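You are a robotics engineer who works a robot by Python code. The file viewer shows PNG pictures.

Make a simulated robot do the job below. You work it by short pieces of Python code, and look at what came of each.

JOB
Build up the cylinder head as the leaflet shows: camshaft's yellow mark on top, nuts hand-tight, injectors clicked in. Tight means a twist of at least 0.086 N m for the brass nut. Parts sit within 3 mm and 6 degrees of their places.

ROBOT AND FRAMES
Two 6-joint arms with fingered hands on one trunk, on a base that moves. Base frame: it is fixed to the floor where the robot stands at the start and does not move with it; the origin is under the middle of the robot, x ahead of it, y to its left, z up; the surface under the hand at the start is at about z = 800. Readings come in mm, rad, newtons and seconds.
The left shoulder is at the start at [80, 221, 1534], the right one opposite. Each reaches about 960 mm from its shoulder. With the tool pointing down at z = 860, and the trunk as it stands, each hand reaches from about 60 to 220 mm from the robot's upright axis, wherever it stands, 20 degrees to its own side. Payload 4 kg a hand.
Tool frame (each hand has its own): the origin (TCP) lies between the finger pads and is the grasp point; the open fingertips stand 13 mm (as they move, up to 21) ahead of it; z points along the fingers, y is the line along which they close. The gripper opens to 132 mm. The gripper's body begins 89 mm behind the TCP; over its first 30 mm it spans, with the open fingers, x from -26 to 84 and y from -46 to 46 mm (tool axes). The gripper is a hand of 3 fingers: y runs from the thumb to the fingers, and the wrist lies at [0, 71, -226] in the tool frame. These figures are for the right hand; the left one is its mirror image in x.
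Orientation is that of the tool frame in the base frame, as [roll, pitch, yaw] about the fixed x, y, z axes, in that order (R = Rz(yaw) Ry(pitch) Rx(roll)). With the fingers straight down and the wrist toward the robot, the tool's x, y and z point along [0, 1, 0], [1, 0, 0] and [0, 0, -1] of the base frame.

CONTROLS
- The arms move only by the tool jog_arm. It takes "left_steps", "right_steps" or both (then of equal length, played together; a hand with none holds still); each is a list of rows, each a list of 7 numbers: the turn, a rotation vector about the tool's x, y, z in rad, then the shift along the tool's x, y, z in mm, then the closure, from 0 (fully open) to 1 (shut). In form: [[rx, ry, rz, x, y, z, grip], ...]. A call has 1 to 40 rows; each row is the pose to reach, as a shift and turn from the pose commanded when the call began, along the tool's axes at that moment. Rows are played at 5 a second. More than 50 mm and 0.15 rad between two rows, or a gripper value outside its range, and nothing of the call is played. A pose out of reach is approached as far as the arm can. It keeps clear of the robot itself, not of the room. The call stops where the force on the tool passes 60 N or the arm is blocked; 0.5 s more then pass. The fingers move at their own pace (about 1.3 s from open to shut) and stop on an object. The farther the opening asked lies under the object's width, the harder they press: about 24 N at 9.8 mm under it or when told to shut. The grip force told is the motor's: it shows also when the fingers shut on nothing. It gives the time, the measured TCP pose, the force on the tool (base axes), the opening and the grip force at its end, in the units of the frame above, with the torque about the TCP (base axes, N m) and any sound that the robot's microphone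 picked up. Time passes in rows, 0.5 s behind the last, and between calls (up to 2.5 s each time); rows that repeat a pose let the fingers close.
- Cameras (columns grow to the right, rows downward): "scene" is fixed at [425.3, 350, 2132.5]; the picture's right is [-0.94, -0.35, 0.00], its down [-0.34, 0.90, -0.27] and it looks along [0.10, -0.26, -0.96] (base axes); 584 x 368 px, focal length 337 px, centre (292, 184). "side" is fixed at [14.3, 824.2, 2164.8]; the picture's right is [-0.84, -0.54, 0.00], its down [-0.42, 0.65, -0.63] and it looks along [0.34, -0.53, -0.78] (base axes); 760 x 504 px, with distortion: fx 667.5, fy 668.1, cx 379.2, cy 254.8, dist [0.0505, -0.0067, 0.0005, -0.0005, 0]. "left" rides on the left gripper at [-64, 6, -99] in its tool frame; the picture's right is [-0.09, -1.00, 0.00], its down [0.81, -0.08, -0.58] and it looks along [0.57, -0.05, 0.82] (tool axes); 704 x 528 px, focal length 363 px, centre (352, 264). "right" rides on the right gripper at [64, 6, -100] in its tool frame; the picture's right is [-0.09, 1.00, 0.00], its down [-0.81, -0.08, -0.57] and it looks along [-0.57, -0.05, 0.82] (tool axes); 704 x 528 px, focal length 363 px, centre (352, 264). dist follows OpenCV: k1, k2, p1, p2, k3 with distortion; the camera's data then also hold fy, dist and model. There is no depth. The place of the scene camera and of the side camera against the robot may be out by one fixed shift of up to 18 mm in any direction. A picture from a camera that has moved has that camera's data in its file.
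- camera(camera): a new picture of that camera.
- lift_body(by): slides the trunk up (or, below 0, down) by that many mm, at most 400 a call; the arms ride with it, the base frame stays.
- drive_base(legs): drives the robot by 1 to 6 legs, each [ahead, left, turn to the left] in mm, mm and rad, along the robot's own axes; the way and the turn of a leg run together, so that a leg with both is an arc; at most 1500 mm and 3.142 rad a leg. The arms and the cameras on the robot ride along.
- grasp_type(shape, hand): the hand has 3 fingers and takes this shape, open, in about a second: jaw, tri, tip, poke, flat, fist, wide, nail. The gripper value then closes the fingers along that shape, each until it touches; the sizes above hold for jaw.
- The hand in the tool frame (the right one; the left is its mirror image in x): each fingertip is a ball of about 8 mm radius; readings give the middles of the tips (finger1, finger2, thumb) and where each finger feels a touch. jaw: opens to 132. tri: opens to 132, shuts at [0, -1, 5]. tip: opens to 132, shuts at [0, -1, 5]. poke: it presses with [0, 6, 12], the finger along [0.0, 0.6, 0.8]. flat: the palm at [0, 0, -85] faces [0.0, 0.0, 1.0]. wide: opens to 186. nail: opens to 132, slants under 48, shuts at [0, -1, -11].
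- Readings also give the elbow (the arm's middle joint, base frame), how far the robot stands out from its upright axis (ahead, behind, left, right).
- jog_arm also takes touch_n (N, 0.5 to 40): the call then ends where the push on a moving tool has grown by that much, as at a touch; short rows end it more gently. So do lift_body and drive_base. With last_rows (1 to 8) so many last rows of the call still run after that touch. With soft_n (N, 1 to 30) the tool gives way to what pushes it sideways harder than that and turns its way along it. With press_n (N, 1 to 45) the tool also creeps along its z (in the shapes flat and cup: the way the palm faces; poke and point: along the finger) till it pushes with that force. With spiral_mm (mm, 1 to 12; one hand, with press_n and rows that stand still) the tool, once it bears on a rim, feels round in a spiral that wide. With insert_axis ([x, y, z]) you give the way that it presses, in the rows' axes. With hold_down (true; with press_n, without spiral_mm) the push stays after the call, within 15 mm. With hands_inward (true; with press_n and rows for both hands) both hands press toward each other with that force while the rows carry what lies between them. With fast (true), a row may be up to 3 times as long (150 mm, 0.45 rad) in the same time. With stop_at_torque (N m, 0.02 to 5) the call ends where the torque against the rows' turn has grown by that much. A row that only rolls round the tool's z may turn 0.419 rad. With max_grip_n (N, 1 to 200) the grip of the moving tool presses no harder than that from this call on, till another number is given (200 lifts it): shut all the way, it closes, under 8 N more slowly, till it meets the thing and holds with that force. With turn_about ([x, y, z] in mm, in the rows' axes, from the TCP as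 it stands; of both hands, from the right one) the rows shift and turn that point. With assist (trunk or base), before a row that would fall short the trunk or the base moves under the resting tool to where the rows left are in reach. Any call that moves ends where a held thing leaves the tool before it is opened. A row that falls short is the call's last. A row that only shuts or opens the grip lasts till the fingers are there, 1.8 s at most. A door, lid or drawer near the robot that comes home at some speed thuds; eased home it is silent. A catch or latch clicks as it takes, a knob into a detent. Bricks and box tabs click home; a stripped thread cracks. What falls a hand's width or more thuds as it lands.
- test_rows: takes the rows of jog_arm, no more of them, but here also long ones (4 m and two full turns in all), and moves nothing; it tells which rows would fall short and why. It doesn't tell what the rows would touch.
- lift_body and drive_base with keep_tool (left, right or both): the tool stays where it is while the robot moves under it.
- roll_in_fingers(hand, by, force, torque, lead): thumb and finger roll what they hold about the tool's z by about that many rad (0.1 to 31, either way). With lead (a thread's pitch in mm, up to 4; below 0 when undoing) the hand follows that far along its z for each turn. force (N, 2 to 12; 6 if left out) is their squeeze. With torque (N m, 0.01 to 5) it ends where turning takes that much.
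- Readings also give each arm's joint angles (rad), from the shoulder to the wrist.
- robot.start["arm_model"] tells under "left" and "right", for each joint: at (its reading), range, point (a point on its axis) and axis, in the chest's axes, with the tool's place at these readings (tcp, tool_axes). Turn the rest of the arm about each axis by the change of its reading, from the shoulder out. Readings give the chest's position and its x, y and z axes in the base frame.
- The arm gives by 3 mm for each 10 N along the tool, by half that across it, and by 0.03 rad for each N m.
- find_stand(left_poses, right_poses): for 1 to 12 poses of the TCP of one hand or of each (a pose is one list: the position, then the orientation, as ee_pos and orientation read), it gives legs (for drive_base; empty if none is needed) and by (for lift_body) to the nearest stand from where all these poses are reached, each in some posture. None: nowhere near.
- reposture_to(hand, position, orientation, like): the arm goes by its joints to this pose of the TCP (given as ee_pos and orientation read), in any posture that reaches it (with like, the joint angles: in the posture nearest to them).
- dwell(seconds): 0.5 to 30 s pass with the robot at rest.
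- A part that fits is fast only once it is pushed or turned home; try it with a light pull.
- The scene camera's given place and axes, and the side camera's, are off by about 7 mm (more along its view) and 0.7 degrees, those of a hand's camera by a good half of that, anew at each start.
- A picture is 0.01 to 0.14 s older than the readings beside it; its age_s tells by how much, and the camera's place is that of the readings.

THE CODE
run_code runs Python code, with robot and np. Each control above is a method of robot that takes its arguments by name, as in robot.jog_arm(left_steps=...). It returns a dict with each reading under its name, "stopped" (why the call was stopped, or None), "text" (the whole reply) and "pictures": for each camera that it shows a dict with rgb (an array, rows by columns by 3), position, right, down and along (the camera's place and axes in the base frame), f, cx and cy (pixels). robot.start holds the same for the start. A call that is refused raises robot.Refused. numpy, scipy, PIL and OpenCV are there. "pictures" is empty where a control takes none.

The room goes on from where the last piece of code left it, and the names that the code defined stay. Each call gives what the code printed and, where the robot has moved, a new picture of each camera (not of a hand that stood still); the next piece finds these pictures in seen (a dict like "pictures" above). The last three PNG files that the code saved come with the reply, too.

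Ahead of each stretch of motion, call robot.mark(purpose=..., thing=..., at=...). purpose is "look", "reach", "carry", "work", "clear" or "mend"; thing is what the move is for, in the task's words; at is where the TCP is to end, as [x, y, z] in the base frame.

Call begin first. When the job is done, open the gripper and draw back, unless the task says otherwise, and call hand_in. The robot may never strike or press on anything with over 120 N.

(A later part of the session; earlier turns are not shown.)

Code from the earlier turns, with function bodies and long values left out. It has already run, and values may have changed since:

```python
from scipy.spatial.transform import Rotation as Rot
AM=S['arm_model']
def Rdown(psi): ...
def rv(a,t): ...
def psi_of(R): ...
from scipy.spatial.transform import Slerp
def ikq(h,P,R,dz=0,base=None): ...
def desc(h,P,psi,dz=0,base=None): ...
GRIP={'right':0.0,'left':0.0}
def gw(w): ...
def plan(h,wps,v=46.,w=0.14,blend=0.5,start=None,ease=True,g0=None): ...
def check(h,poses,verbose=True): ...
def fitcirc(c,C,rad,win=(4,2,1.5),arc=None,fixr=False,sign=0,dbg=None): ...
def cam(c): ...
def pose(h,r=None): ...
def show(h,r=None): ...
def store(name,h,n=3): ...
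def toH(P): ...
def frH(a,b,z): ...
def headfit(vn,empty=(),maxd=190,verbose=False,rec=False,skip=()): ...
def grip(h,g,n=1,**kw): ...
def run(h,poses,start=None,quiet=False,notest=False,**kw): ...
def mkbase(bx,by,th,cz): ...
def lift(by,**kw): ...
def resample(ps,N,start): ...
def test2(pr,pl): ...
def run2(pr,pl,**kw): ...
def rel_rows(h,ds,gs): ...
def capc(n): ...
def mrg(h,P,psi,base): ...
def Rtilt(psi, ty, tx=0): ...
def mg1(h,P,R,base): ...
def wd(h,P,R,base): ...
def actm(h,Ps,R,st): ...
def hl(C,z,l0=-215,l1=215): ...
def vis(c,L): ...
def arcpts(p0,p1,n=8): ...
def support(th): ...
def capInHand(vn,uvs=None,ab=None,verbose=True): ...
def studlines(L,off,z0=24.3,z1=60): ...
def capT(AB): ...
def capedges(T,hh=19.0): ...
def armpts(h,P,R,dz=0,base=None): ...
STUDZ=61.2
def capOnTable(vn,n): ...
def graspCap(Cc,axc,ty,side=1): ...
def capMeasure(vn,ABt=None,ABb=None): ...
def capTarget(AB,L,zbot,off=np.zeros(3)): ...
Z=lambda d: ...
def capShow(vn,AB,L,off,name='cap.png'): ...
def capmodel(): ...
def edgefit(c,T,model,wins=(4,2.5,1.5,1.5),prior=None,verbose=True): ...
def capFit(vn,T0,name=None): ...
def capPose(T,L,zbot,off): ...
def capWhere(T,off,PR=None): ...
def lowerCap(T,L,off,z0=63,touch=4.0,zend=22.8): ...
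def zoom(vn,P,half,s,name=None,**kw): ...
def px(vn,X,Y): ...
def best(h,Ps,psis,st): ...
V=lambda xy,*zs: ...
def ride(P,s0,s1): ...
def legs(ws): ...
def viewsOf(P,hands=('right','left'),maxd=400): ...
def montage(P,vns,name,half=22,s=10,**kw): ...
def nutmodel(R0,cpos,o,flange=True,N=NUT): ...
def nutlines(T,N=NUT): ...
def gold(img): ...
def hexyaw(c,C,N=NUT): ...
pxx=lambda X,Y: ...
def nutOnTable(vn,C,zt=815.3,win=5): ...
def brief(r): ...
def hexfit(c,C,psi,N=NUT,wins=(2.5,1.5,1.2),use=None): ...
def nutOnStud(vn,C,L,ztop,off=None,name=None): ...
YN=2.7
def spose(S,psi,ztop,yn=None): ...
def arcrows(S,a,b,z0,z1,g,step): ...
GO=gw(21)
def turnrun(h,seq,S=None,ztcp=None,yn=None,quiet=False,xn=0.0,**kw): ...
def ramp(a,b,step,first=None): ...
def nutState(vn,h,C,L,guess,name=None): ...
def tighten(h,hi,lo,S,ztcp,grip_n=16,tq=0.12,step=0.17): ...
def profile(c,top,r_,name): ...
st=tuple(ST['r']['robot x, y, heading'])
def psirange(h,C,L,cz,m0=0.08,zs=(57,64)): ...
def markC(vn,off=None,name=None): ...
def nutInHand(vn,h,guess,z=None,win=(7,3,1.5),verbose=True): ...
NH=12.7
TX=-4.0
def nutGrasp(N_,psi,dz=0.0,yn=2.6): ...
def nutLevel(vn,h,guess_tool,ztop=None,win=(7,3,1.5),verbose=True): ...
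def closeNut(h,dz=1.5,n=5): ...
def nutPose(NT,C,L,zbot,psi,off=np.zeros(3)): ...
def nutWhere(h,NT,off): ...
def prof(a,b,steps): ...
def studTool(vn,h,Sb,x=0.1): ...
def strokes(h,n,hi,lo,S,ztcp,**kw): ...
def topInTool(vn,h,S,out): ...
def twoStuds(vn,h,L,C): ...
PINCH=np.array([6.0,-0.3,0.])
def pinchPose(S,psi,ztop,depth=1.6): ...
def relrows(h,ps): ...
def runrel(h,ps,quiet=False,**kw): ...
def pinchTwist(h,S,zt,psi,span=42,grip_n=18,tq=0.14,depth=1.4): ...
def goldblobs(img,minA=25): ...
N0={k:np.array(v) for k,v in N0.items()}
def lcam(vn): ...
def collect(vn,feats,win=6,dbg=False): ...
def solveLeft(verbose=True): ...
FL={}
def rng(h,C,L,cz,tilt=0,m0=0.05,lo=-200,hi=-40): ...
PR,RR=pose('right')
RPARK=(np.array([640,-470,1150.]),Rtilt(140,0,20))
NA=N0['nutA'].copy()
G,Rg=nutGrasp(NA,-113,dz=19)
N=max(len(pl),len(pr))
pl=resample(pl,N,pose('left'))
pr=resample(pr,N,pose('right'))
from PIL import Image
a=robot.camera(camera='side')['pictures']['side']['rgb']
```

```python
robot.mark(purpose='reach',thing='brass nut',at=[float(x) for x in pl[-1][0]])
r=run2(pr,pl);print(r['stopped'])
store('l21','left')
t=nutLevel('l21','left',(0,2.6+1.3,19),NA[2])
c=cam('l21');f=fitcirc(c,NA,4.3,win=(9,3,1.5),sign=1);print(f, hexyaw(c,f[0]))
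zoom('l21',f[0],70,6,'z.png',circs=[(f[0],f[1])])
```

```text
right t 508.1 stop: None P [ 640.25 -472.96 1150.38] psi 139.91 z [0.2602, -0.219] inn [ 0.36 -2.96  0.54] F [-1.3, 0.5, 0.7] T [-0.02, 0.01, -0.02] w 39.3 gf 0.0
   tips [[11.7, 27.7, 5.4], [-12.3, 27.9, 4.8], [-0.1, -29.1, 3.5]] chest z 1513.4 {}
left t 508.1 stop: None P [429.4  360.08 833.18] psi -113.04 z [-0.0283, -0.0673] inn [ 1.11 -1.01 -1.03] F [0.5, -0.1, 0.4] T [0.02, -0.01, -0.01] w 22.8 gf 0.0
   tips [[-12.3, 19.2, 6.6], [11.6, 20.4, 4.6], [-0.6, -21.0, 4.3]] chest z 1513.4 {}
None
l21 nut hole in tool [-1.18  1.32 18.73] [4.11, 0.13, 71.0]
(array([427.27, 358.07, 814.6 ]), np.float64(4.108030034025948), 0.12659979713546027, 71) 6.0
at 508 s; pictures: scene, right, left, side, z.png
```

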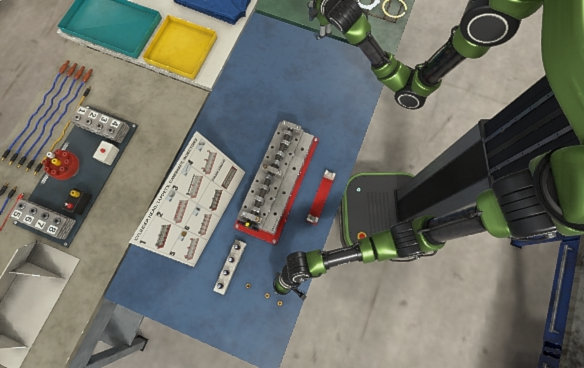

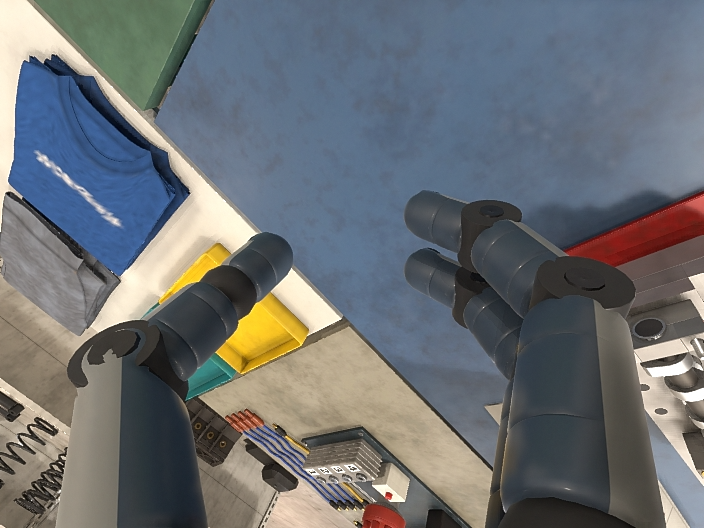

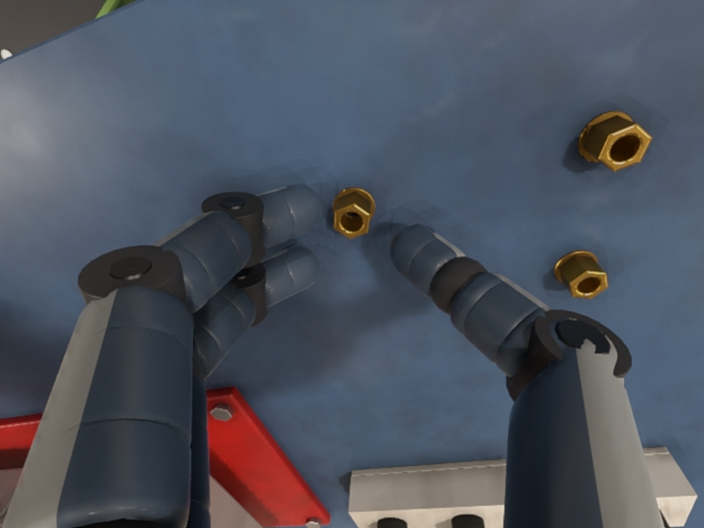

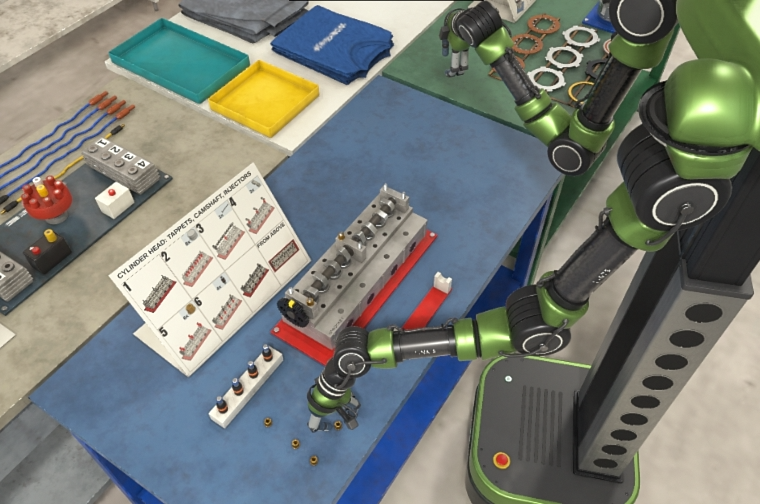

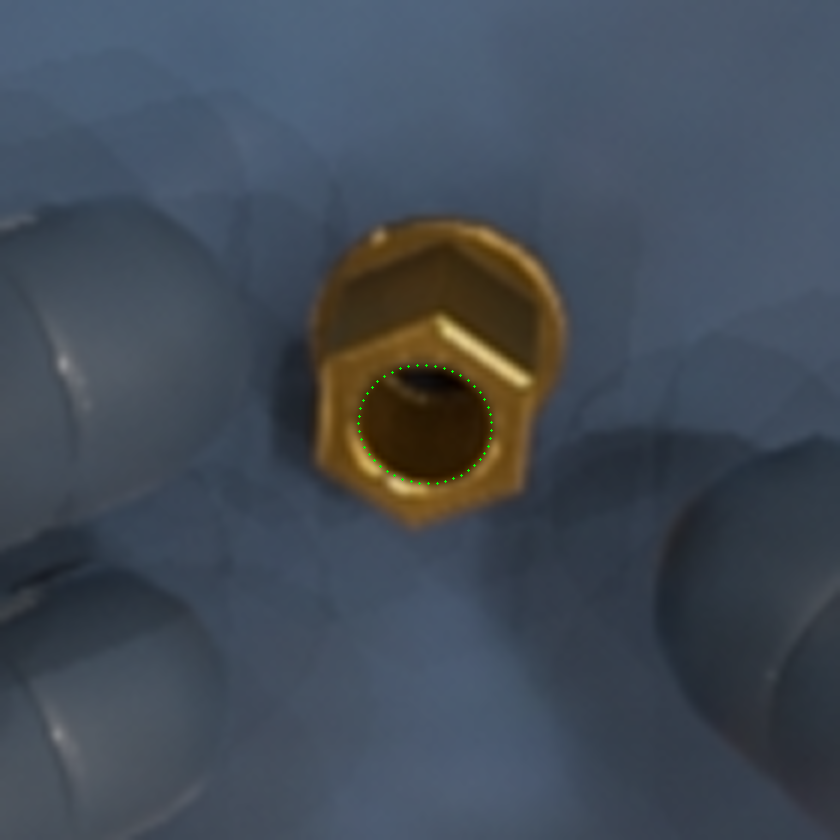

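```python
NA=f[0].copy();h='left'
robot.mark(purpose='reach',thing='brass nut',at=[float(x) for x in nutGrasp(NA,-113,0)[0]])
ps=[nutGrasp(NA,-113,dz)+(gw(23),) for dz in (14,9,5,2,0,-1.2,-2.5)]
r=runrel(h,ps,touch_n=2);brief(r)
store('l22','left');t=nutLevel('l22','left',(0,2.6,0),NA[2])
```

```text
left t 510.3 stop: stopped in row 7 (left hand): the force on the tool changed by as much as was asked; the commanded pose now lies on the row's line, as far along as the tool got P [428.94 360.95 815.68] psi -113.02 z [-0.0272, -0.0646] inn [0.17 0.88 1.15] F [0.1, 0.1, 0.8] T [0.02, 0.0, -0.01] w 24.1 gf 0.0
   tips [[-12.1, 20.2, 5.4], [11.6, 20.4, 4.6], [-0.4, -19.8, 4.6]] chest z 1513.4 {'left_touch': [None, None, [-0.8, -22.1, 14.2]], 'stopped in row 7 (left hand)': "the force on the tool changed by as much as was asked; the commanded pose now lies on the row's line, as far along as the tool got"}
['clock: 510.3', "left joints allow a turn about the tool's z of: [0.349, -1.571]", "stopped in row 7 (left hand): the force on the tool changed by as much as was asked; the commanded pose now lies on the row's line, as far along as the tool got"]
l22 nut hole in tool [-0.29  2.89  1.29] [4.1, 0.16, 71.0]
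at 510 s; pictures: scene, left, side
```

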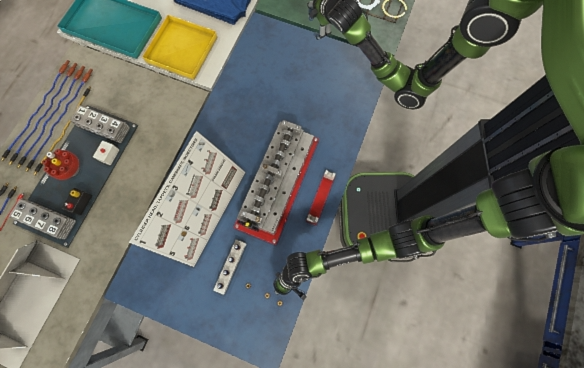

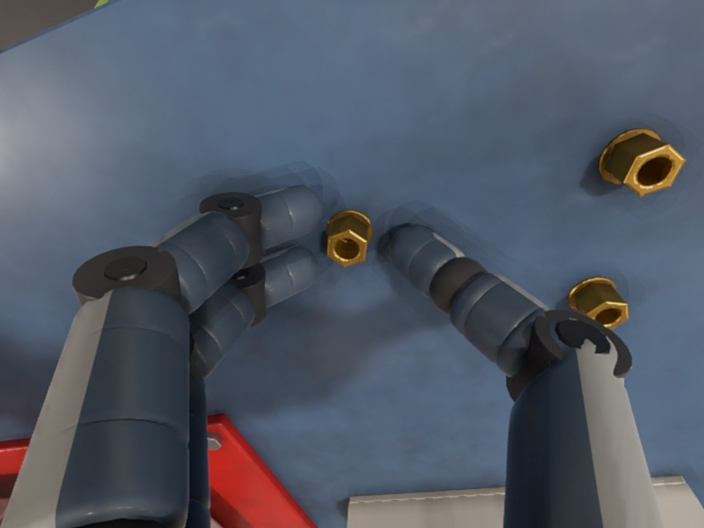

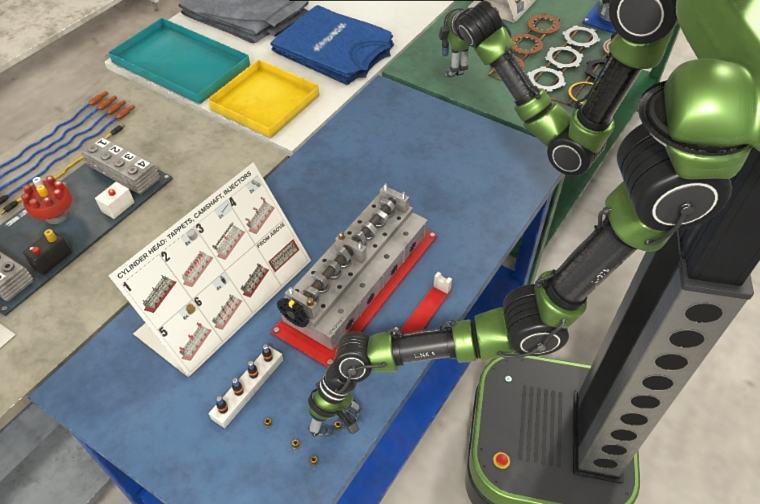

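```python
def carryPlan(h,NT,C,L,psi,zb=67,v=34,zcl=100,via=None):
    P,R=pose(h);Pn,Rn=nutPose(NT,C,L,zb,psi)
    ps=[(P+[0,0,6],R,1.0),(P+[0,0,16],R,1.0)]
    sl=Slerp([0,1],Rot.from_matrix([R,Rn]))
    top=frH(0,0,zcl+NH)[2]
    W=via or [(0.12,P[2]+90),(0.4,top),(0.92,top)]
    wps=[(np.r_[(P+(Pn-P)*u)[:2],z],sl(u).as_matrix(),1.0) for u,z in W]+[(Pn,Rn,1.0)]
    return ps+plan(h,wps,v=v,start=ps[-1][:2],g0=1.0)
pc=carryPlan('left',np.array([0,3.8,1.0]),-27,-192,-84,via=[(0.06,905),(0.3,1010),(0.94,1010)])
for p in pc: print(np.round(p[0]),np.round(toH(p[0])),round(psi_of(p[1])))
check('left',pc);print(rng('left',-27,-192,1513.4),rng('left',-27,0,1513.4))
robot.mark(purpose='reach',thing='brass nut',at=[float(x) for x in pose(h)[0]])
r=closeNut('left')
store('l23','left');t=nutLevel('l23','left',(0,3.6,0.7))
c=cam('l23');zoom('l23',NA,70,6,'z.png')
```

```text
[429. 361. 822.] [-200.  345.  -81.] -113
[429. 361. 832.] [-200.  345.  -71.] -113
[431. 353. 849.] [-198.  337.  -54.] -113
[435. 340. 879.] [-194.  324.  -24.] -112
[440. 324. 906.] [-188.  308.    3.] -111
[447. 301. 928.] [-181.  285.   25.] -110
[454. 276. 948.] [-173.  261.   45.] -108
[462. 252. 968.] [-165.  236.   65.] -107
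[469. 227. 988.] [-157.  212.   85.] -106
[ 477.  201. 1005.] [-149.  186.  102.] -104
[ 486.  172. 1010.] [-139.  157.  107.] -103
[ 495.  141. 1010.] [-129.  126.  107.] -101
[ 505.  109. 1010.] [-119.   95.  107.] -99
[ 514.   78. 1010.] [-109.   64.  107.] -98
[ 524.   47. 1010.] [-99.  33. 107.] -96
[ 533.   16. 1010.] [-89.   2. 107.] -94
[ 543.  -16. 1010.] [-79. -29. 107.] -93
[ 552.  -47. 1010.] [-69. -60. 107.] -91
[ 562.  -78. 1010.] [-59. -91. 107.] -89
[ 571. -109. 1010.] [ -49. -122.  107.] -88
[ 580. -140. 1007.] [ -39. -152.  104.] -86
[ 588. -166.  991.] [ -31. -178.   88.] -85
[ 591. -176.  984.] [ -27. -188.   80.] -84
23 rows; min margin 0.06 j5 at row 19; elbow min 1149; max joint step 0.20
-194..-84(110) -200..-62(138)
left t 512.2 stop: None P [428.8  360.8  814.04] psi -113.04 z [-0.0274, -0.065] inn [-0.58 -0.61 -0.56] F [0.8, -0.4, 0.8] T [-0.02, 0.01, -0.01] w 9.0 gf 4.9
   tips [[-11.5, 10.7, 3.5], [12.2, 10.0, 3.8], [0.2, -9.7, 2.7]] chest z 1513.4 {'left_touch': [[-5.4, 7.9, 4.2], [6.7, 7.1, 4.4], [0.6, -2.0, 3.4]]}
l23 nut hole in tool [-0.38  4.81  0.79] [4.13, 0.14, 69.0]
at 512 s; pictures: scene, left, side, z.png
```

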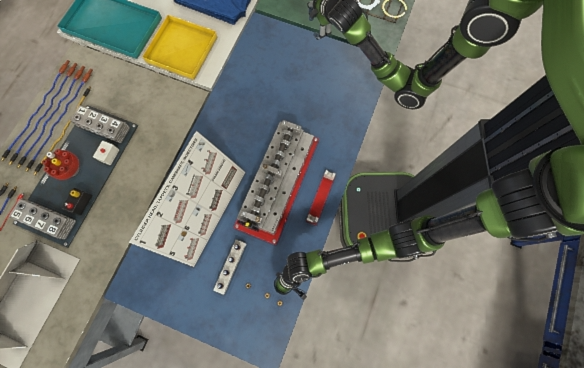

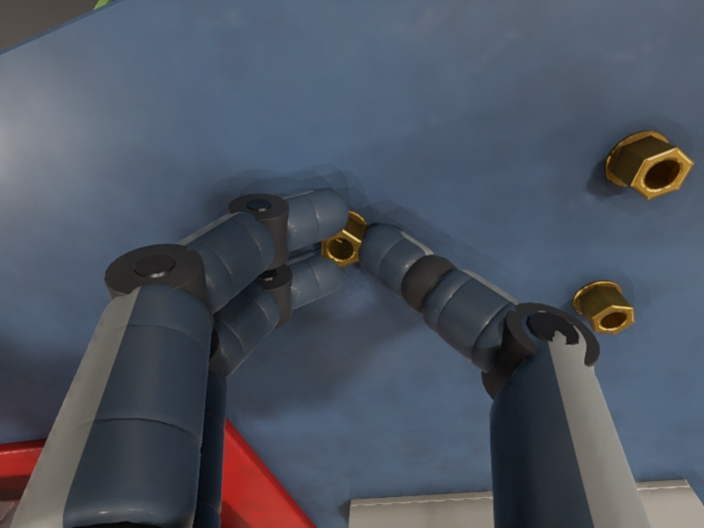

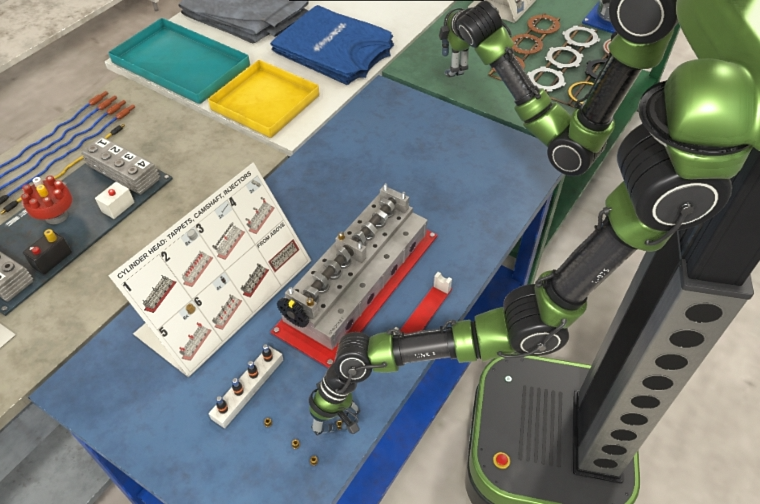

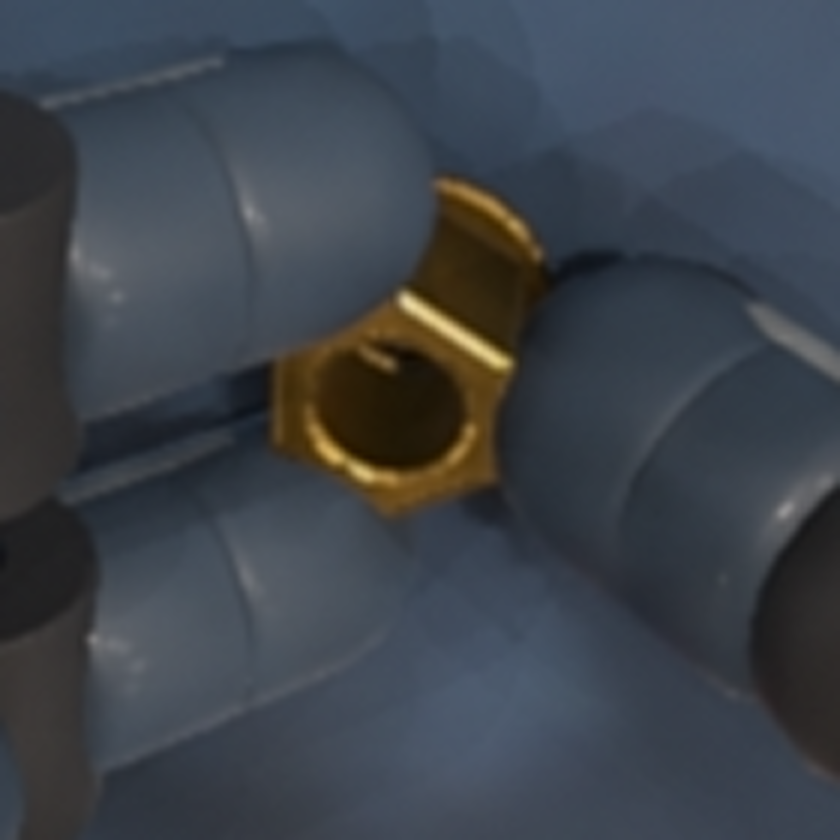

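```python
NT=np.array([-0.2,4.3,1.0])
pc=carryPlan('left',NT,-27,-192,-86,zb=68,via=[(0.06,905),(0.3,1010),(0.94,1010)])
robot.mark(purpose='carry',thing='brass nut',at=[float(x) for x in pc[-1][0]])
r=run('left',pc);print(r['stopped'])
store('l24','left');o=headfit('l24',maxd=260,verbose=True)
t=nutLevel('l24','left',(0,4.3,1.0))
c=cam('l24');P,R=pose('left')
zoom('l24',frH(-27,-192,66),80,6,'z.png',lines=studlines(-192,o if o is not None else np.zeros(3),43.3))
```

```text
left t 518.1 stop: None P [ 592.03 -175.55  984.48] psi -86.08 z [0.0029, -0.0718] inn [ 1.14 -0.66 -0.07] F [0.0, -0.2, -0.4] T [-0.01, -0.05, 0.01] w 6.1 gf 4.9
   tips [[-12.7, 11.1, 5.1], [12.4, 10.3, 5.8], [0.0, -8.6, 2.5]] chest z 1510.5 {'left_touch': [[-6.1, 7.2, 4.4], [5.8, 6.6, 3.4], [0.0, -1.8, 3.9]]}
None
   headfit [0.05 1.41 0.01] yaw -0.03 deg ['h1b', 'h2b', 'h3b', 'i1', 'i2'] rms 0.40 [[0.10776421661790893, 0.19093402852860208], [-1.2143319645816746, -0.1450813474361894], [0.012392132824061266, 0.11317910144722985], [-0.012108692082620111, -0.10001658315206896], [0.058818186416829114, -0.049203535834919876]]
l24 nut hole in tool [-0.55  4.88  1.04] [4.19, 0.14, 65.0]
at 518 s; pictures: scene, left, side, z.png
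```

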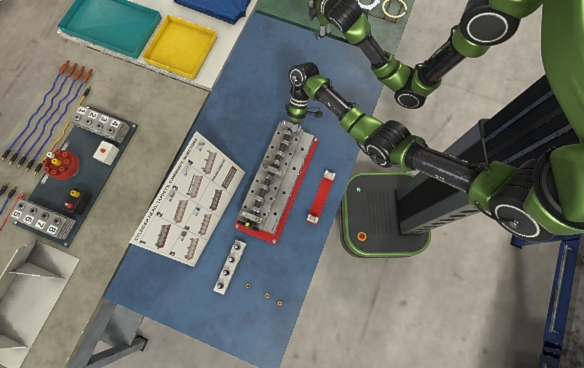

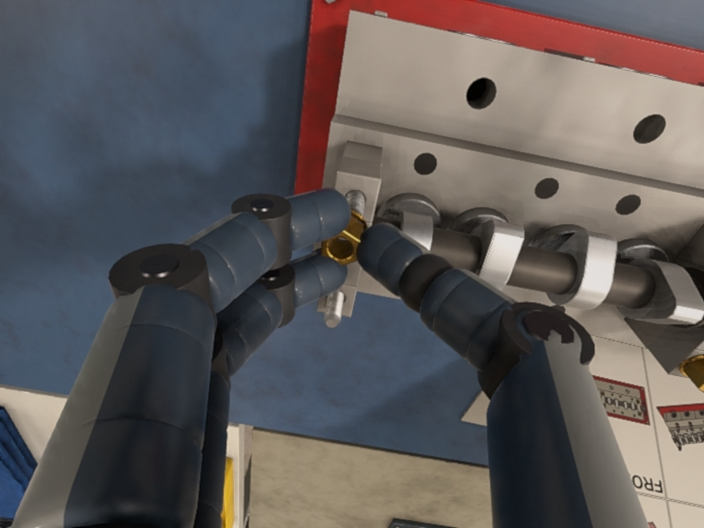

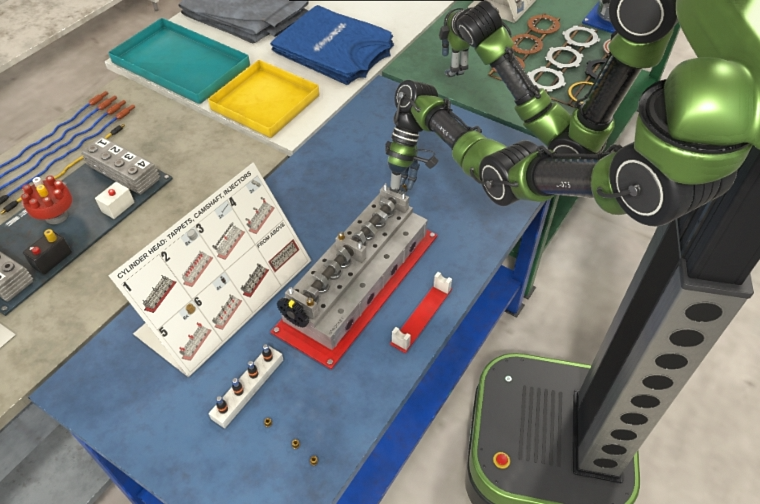

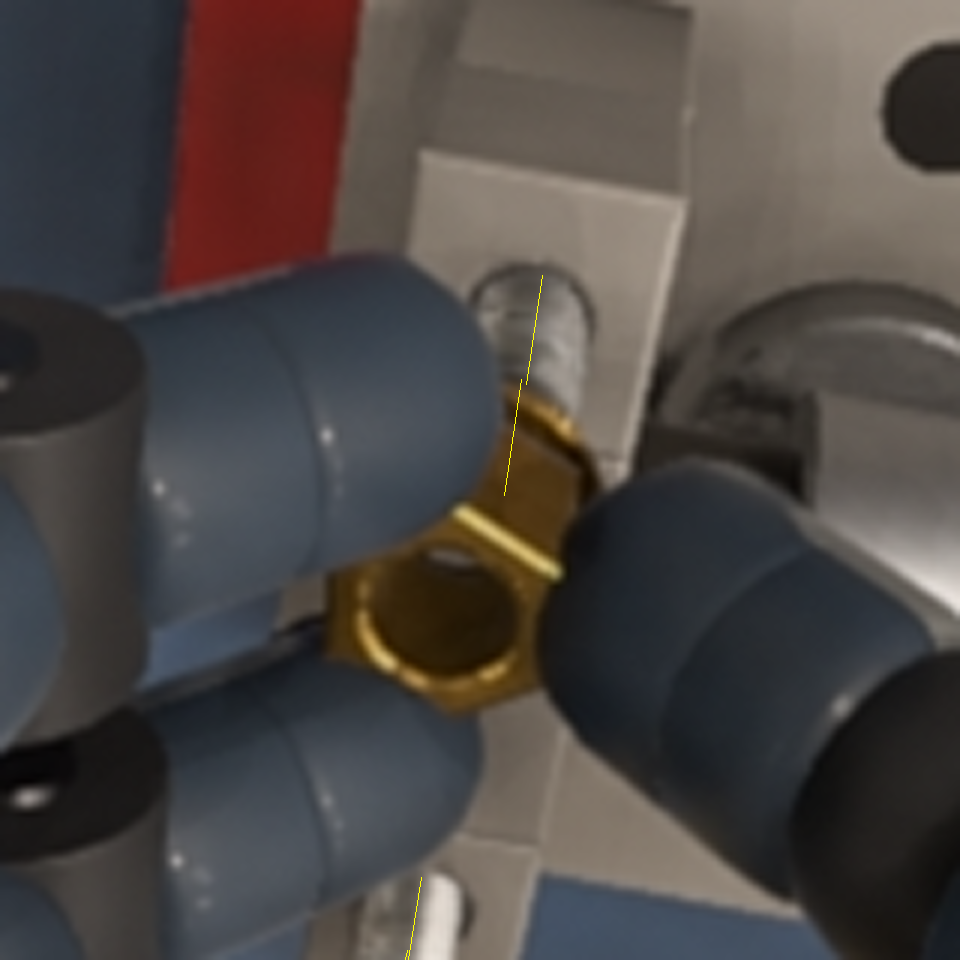

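```python
c=cam('l24');P,R=pose('left')
f2=fitcirc(c,frH(27,-192,STUDZ)+o,2.6,win=(5,2,1.5),sign=-1);print('far stud',toH(f2[0]-o),f2[1:])
for x in(-0.5,-0.2,0.1):
    a,b=studTool('l24','left',P+R@t,x);print(x,a,nutWhere('left',a,o))
f3=fitcirc(c,frH(-27,-192,43.3)+o,4.6,win=(3,2,1.5),arc=(100,260),sign=1);print('cap hole',toH(f3[0]-o),f3[1:])
th=np.radians(np.arange(0,361,10));cc=lambda Q,r:Q+r*np.c_[np.cos(th),np.sin(th),0*th]
cap=np.array([frH(a,-192+b,43.3)+o for a,b in((-38,-9),(-38,9),(38,9),(38,-9),(-38,-9))])
NTt=studTool('l24','left',P+R@t,-0.2)[0];Nn=P+R@NTt
zoom('l24',frH(-27,-192,66),90,6,'z.png',lines=[cap],circs=[(frH(-27,-192,43.3)+o,4.0),(frH(27,-192,STUDZ)+o,2.6),(Nn,4.2),(Nn-[0,0,NH-0.7],8.5),(frH(-27,-192,STUDZ)+o,2.6)])
```

```text
far stud [  27.21 -192.16   61.2 ] (np.float64(2.5183837019392494), 0.13468036105620168, 61)
-0.5 [-0.5   4.88  1.13] [ -26.47 -194.47   67.87]
-0.2 [-0.2   4.87  1.6 ] [ -26.17 -194.47   67.4 ]
0.1 [0.1  4.86 2.06] [ -25.87 -194.47   66.93]
cap hole [ -27.29 -192.16   43.3 ] (np.float64(4.663080933392124), 0.12949831583069943, 60)
at 518 s; pictures: z.png
```

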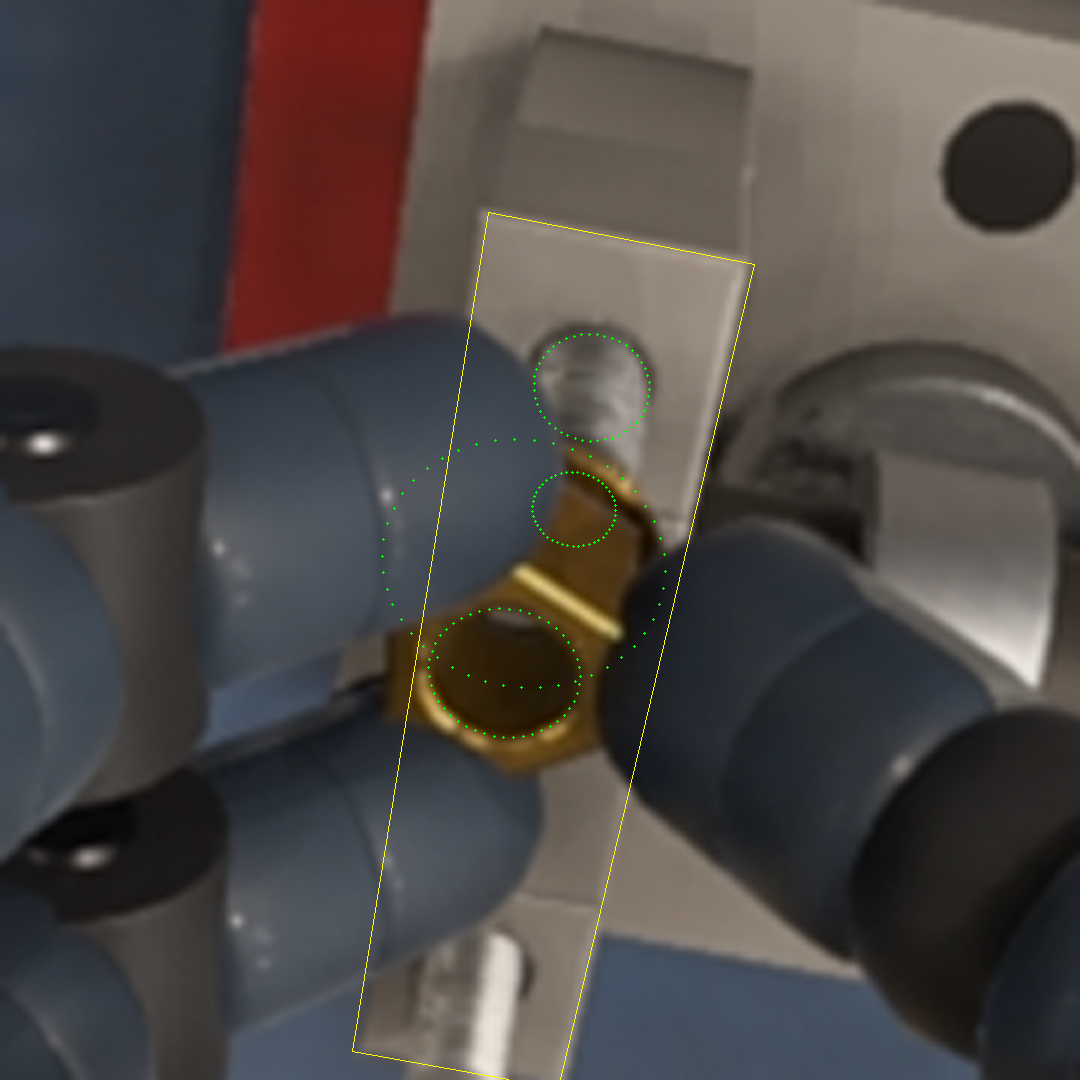

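```python
NT=NTt.copy();C_,L_=-27.1,-192.15
ps=[nutPose(NT,C_,L_,z,-86,o)+(1.0,) for z in (65.5,63.5,61,58,55,52,49.5,47.5)]
robot.mark(purpose='carry',thing='brass nut',at=[float(x) for x in ps[-1][0]])
r=runrel('left',ps,touch_n=4);brief(r)
def nutState(vn,h,C,L,guess,name=None):
    store(vn,h);o=headfit(vn,maxd=260);NS['o']=o
    return nutOnStud(vn,C,L,STUDZ-guess,o,name)
NS={}
print(nutWhere('left',NT,o))
S,out,fl=nutState('l25','left',-27,-192,0,'z.png');topInTool('l25','left',S,out)
```

```text
left t 520.2 stop: None P [ 591.25 -173.38  964.83] psi -86.02 z [0.0049, -0.0702] inn [ 0.46 -0.65  0.93] F [-0.2, -2.5, 3.2] T [-0.03, 0.03, 0.01] w 5.9 gf 5.6
   tips [[-12.7, 11.1, 5.1], [12.4, 10.3, 5.8], [0.3, -7.8, 3.0]] chest z 1511.9 {'left_touch': [[-6.1, 7.7, 4.8], [7.0, 6.5, 7.3], [-0.3, -1.6, 3.1]]}
['clock: 520.2', "left joints allow a turn about the tool's z of: [1.92, -0.349]"]
[ -26.98 -192.31   47.74]
   headfit [-0.35  0.36  0.08] yaw 0.02 deg ['h1b', 'h2b', 'h3b', 'i1', 'i2'] rms 0.43 
l25 stud [ -26.94 -192.22   61.2 ] r 2.52 | stud stands out 0.75 side 0.07 flats 34.8 af 12.51 res 0.04 n 20
   nut top at tool z 2.7 (centred) / 1.6 (head)
at 520 s; pictures: scene, left, side, z.png
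```

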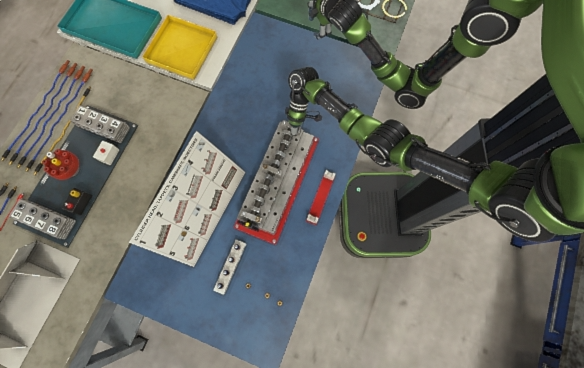

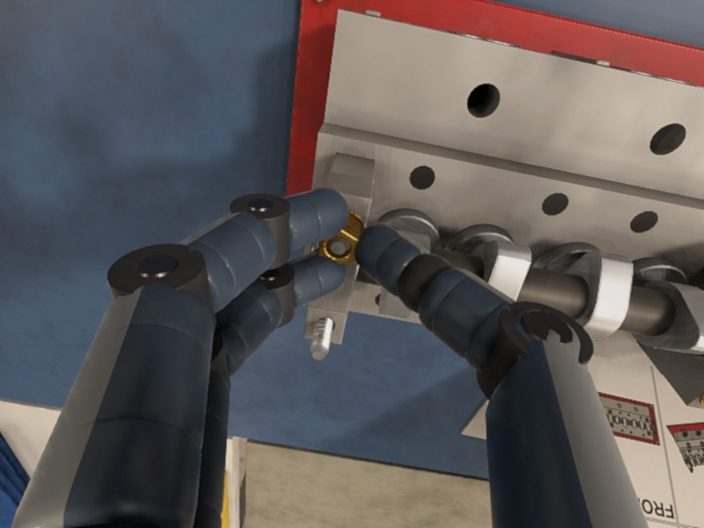

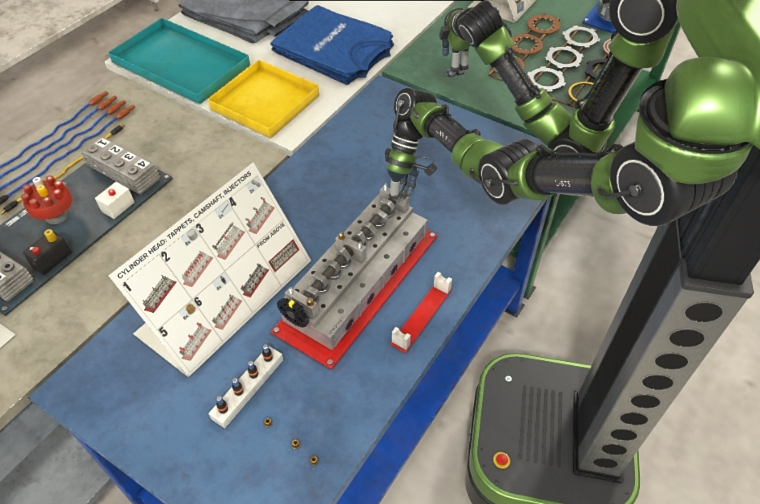

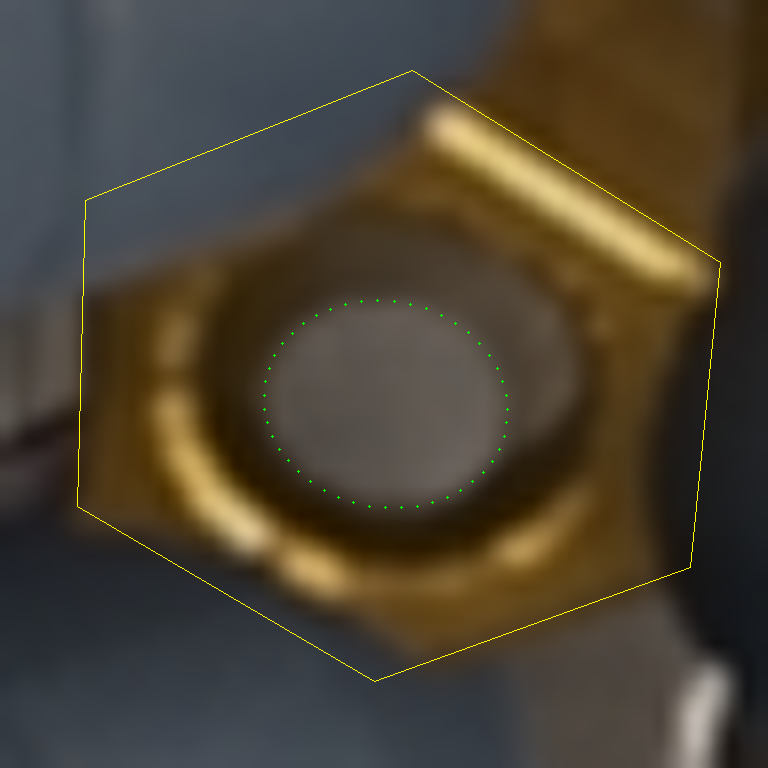

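```python
P,R=pose('left');print(R.T@(S-P))
hi,lo=-86,-192
robot.mark(purpose='work',thing='brass nut',at=[float(x) for x in P])
r=turnrun('left',[(a,1,0,1.0) for a in ramp(hi,lo,0.3,0.1)],S+np.r_[0,0.5,0],P[2],yn=4.2,xn=-0.2,press_n=3);brief(r)
S1,out,fl=nutState('l26','left',-27,-192,0.5,'z.png');topInTool('l26','left',S1,out);P,R=pose('left');print(S1,R.T@(S1-P))
```

```text
[-0.62  5.85  0.83]
left t 522.3 stop: None P [ 595.11 -180.29  964.32] psi 168.08 z [-0.0002, 0.0017] inn [ 0.45 -1.51  1.68] F [0.3, -0.8, 2.4] T [0.0, 0.06, 0.01] w 6.2 gf 5.1
   tips [[-11.4, 9.7, 3.4], [11.8, 7.8, 5.0], [-0.5, -10.0, 3.3]] chest z 1511.8 {'left_touch': [[-5.8, 6.6, 4.0], [7.7, 5.5, 9.6], [0.1, -3.5, 2.6]]}
   took 2.1 s
['clock: 522.3', "left joints allow a turn about the tool's z of: [0.0, -1.745]"]
   headfit [-0.26 -0.16 -1.25] yaw -0.27 deg ['h1a', 'h1b', 'i1'] rms 0.10 
l26 stud [ -27.03 -192.06   61.2 ] r 2.60 | stud stands out 1.19 side 0.31 flats 56.9 af 12.54 res 0.04 n 19
   nut top at tool z 2.2 (centred) / 2.4 (head)
[ 591.04 -179.66  963.08] [0.23 4.11 1.24]
at 522 s; pictures: scene, left, side, z.png
```

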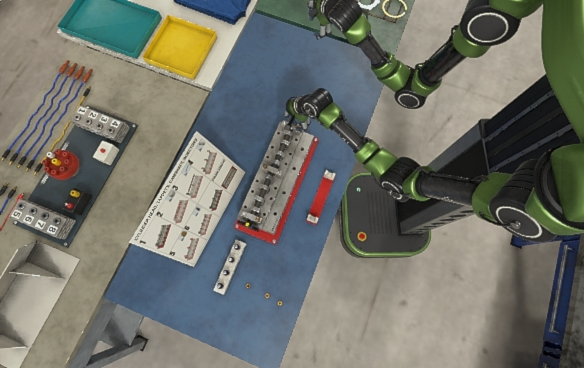

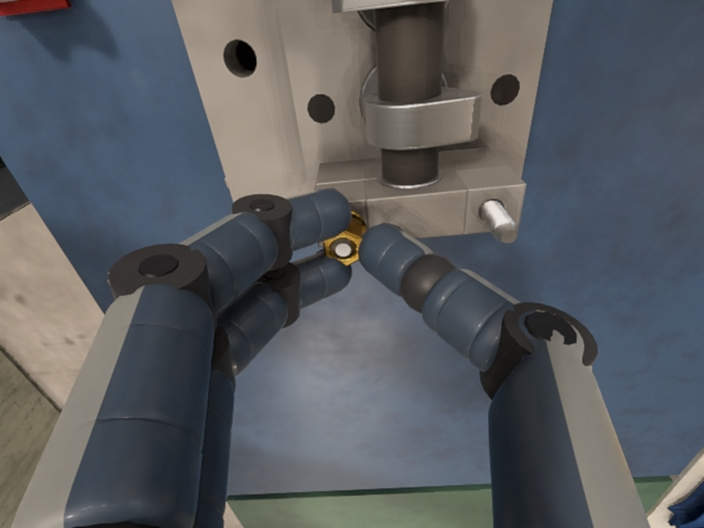

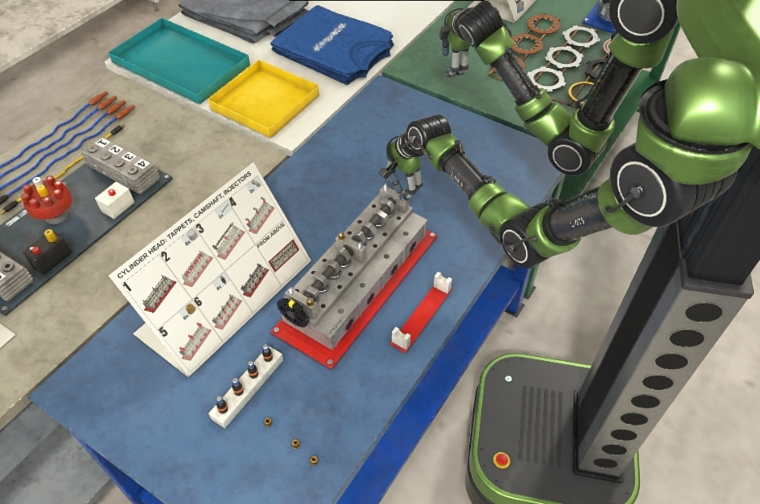

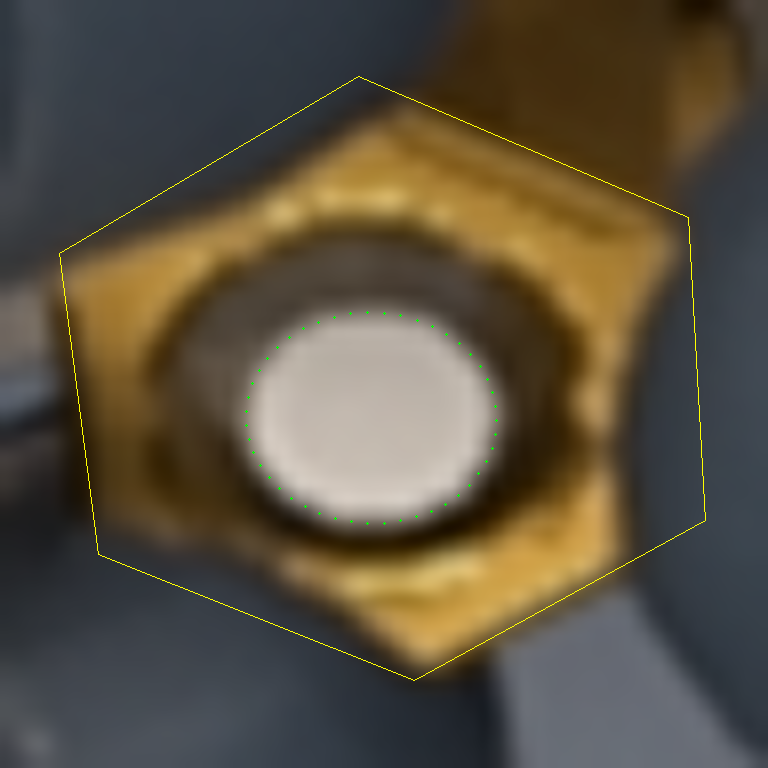

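```python
for hi_ in(-80,-82,-84,-86):
    print(hi_,[desc('left',np.r_[S1[:2],z]-Rdown(hi_)@[0,3.2,0],hi_) for z in(963,959)])
for lo_ in(-190,-192,-194):
    print(lo_,[desc('left',np.r_[S1[:2],z]-Rdown(lo_)@[0,3.2,0],lo_) for z in(963,959)])
def strokes(h,n,hi,lo,S,ztcp,dry=False,**kw):
    p0=psi_of(pose(h)[1]);p0=lo+((p0-lo+180)%360-180);seq=[];span=np.radians(hi-lo)
    nb=int(np.ceil(span/0.415));nf=int(np.ceil((span-0.13)/0.415));isopen=GRIP[h]<0.9
    for i in range(n):
        if i or not isopen: seq+=[(None if i==0 else lo,1 if i else 0,0,GO)]
        seq+=[(a,1,0,GO) for a in (ramp(p0,hi,0.415,0.12) if i==0 else ramp(lo,hi,0.415))]
        seq+=[(hi,1,0,1.0)]+[(a,1,0,1.0) for a in prof(hi,lo,[(span-0.13)/nf]*nf+[0.13])]
    if dry: return seq
    assert len(seq)<=40,len(seq)
    return turnrun(h,seq,S,ztcp,**kw)
print(len(strokes('left',3,-83,-191,S1,963,dry=True)))
```

```text
-80 ['0.20j3 e1339', 'X']
-82 ['0.29j5 e1320', 'X']
-84 ['0.28j5 e1311', '0.31j5 e1319']
-86 ['0.28j5 e1304', '0.30j5 e1309']
-190 ['0.16j6 e1189', '0.16j6 e1190']
-192 ['0.11j6 e1189', '0.12j6 e1189']
-194 ['0.07j6 e1189', '0.07j6 e1189']
40
at 522 s; pictures: none, as the robot has not moved
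```

```python
hi,lo=-85,-193
SA=np.r_[(S[:2]+S1[:2])/2+[0,0.2],S1[2]];print(S,S1,SA)
robot.mark(purpose='work',thing='brass nut',at=[float(SA[0]),float(SA[1]),963.0])
r=strokes('left',3,hi,lo,SA,963.0,yn=3.2,xn=0.0,max_grip_n=10,stop_at_torque=0.12);brief(r)
S2,out,fl=nutState('l27','left',-27,-192,2.3,'z.png');topInTool('l27','left',S2,out);P,R=pose('left');print(S2,R.T@(S2-P))
```

```text
[ 591.04 -179.31  964.41] [ 591.04 -179.66  963.08] [ 591.04 -179.29  963.08]
left t 536.9 stop: None P [ 594.43 -180.02  962.58] psi 167.04 z [0.0019, 0.0005] inn [ 0.78 -0.04 -1.21] F [2.9, -5.2, 0.5] T [-0.04, -0.03, 0.05] w 5.5 gf 10.3
   tips [[-12.1, 9.2, 3.9], [11.9, 7.5, 4.2], [-0.5, -10.0, 3.3]] chest z 1511.2 {'left_touch': [[-6.8, 7.3, 8.5], [7.8, 6.5, 11.8], [0.7, -4.2, 3.2]]}
   took 14.6 s
['clock: 536.9', "left joints allow a turn about the tool's z of: [0.0, -1.92]"]
   headfit [-0.19  0.57  0.91] yaw -0.09 deg ['h1a', 'h1b', 'i1'] rms 0.05 
l27 stud [ -26.8  -192.18   61.2 ] r 2.55 | stud stands out 2.29 side 0.19 flats 57.3 af 12.78 res 0.09 n 35
   nut top at tool z 0.1 (centred) / -0.4 (head)
[ 591.34 -179.06  965.24] [-0.25  3.23 -2.67]
at 537 s; pictures: scene, left, side, z.png
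```

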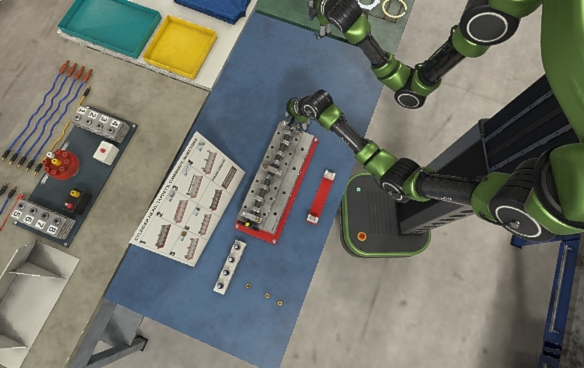

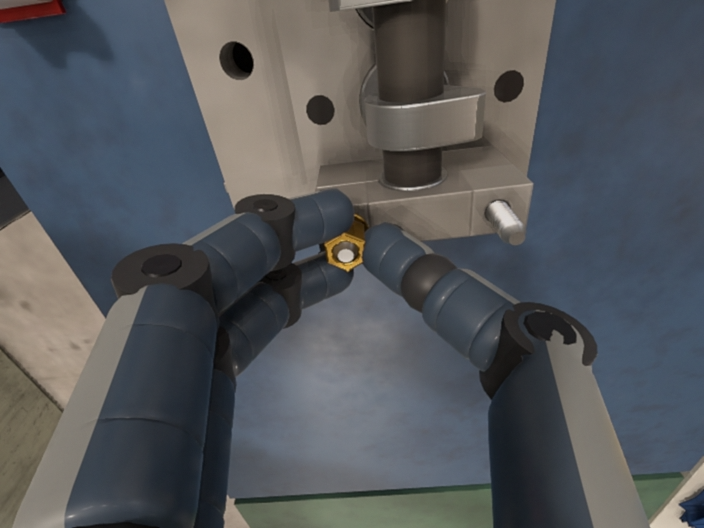

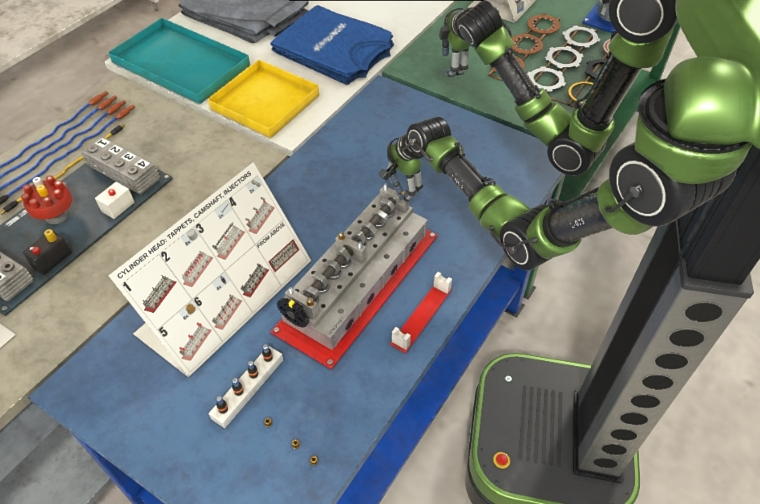

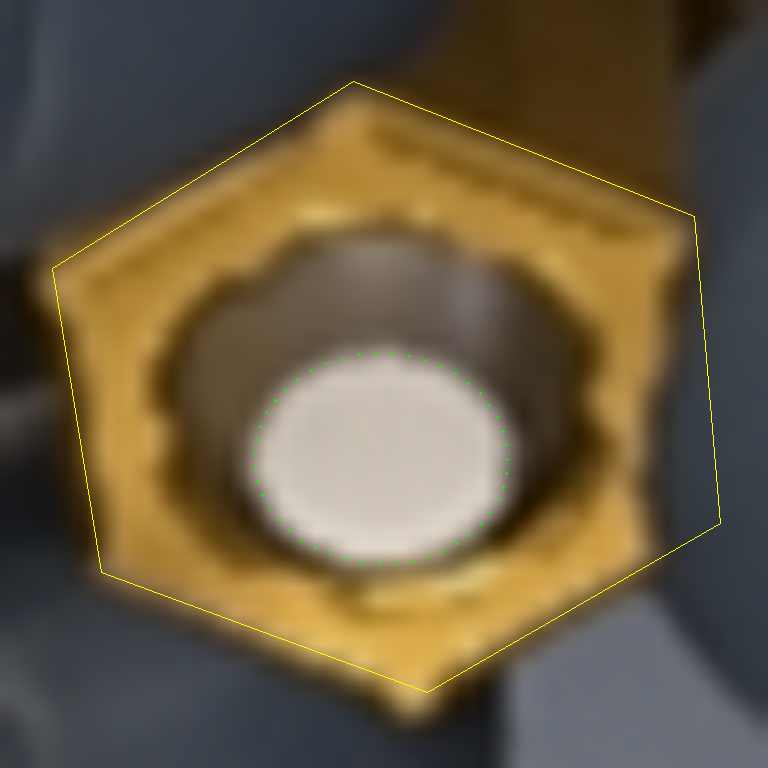

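```python
SA=np.r_[S2[0]+0.1,S2[1]-0.4,S2[2]]
r=strokes('left',3,hi,lo,SA,962.6,yn=3.2,xn=0.0,max_grip_n=10,stop_at_torque=0.12);brief(r)
S2,out,fl=nutState('l28','left',-27,-192,3.5,'z.png');topInTool('l28','left',S2,out);P,R=pose('left');print(S2,R.T@(S2-P))
```

```text
left t 552.1 stop: None P [ 594.21 -180.3   962.47] psi 166.95 z [0.0004, 0.0009] inn [-0.98 -0.34 -0.38] F [0.8, -3.2, 0.0] T [-0.09, 0.04, 0.03] w 4.3 gf 10.2
   tips [[-12.7, 9.1, 4.8], [11.6, 8.6, 4.6], [-0.4, -10.9, 3.3]] chest z 1511.2 {'left_touch': [[-7.1, 7.5, 10.4], [6.5, 6.4, 11.6], [1.1, -3.8, 2.9]]}
   took 15.2 s
['clock: 552.1', "left joints allow a turn about the tool's z of: [0.0, -1.92]"]
   headfit [0.21 0.31 0.47] yaw 0.06 deg ['h1a', 'h1b', 'i1'] rms 0.03 
l28 stud [ -26.87 -192.14   61.2 ] r 2.56 | stud stands out 3.65 side 0.14 flats 59.8 af 12.77 res 0.05 n 29
   nut top at tool z 2.1 (centred) / 1.3 (head)
[ 591.67 -179.28  964.8 ] [-0.42  2.71 -2.33]
at 552 s; pictures: scene, side, z.png
```

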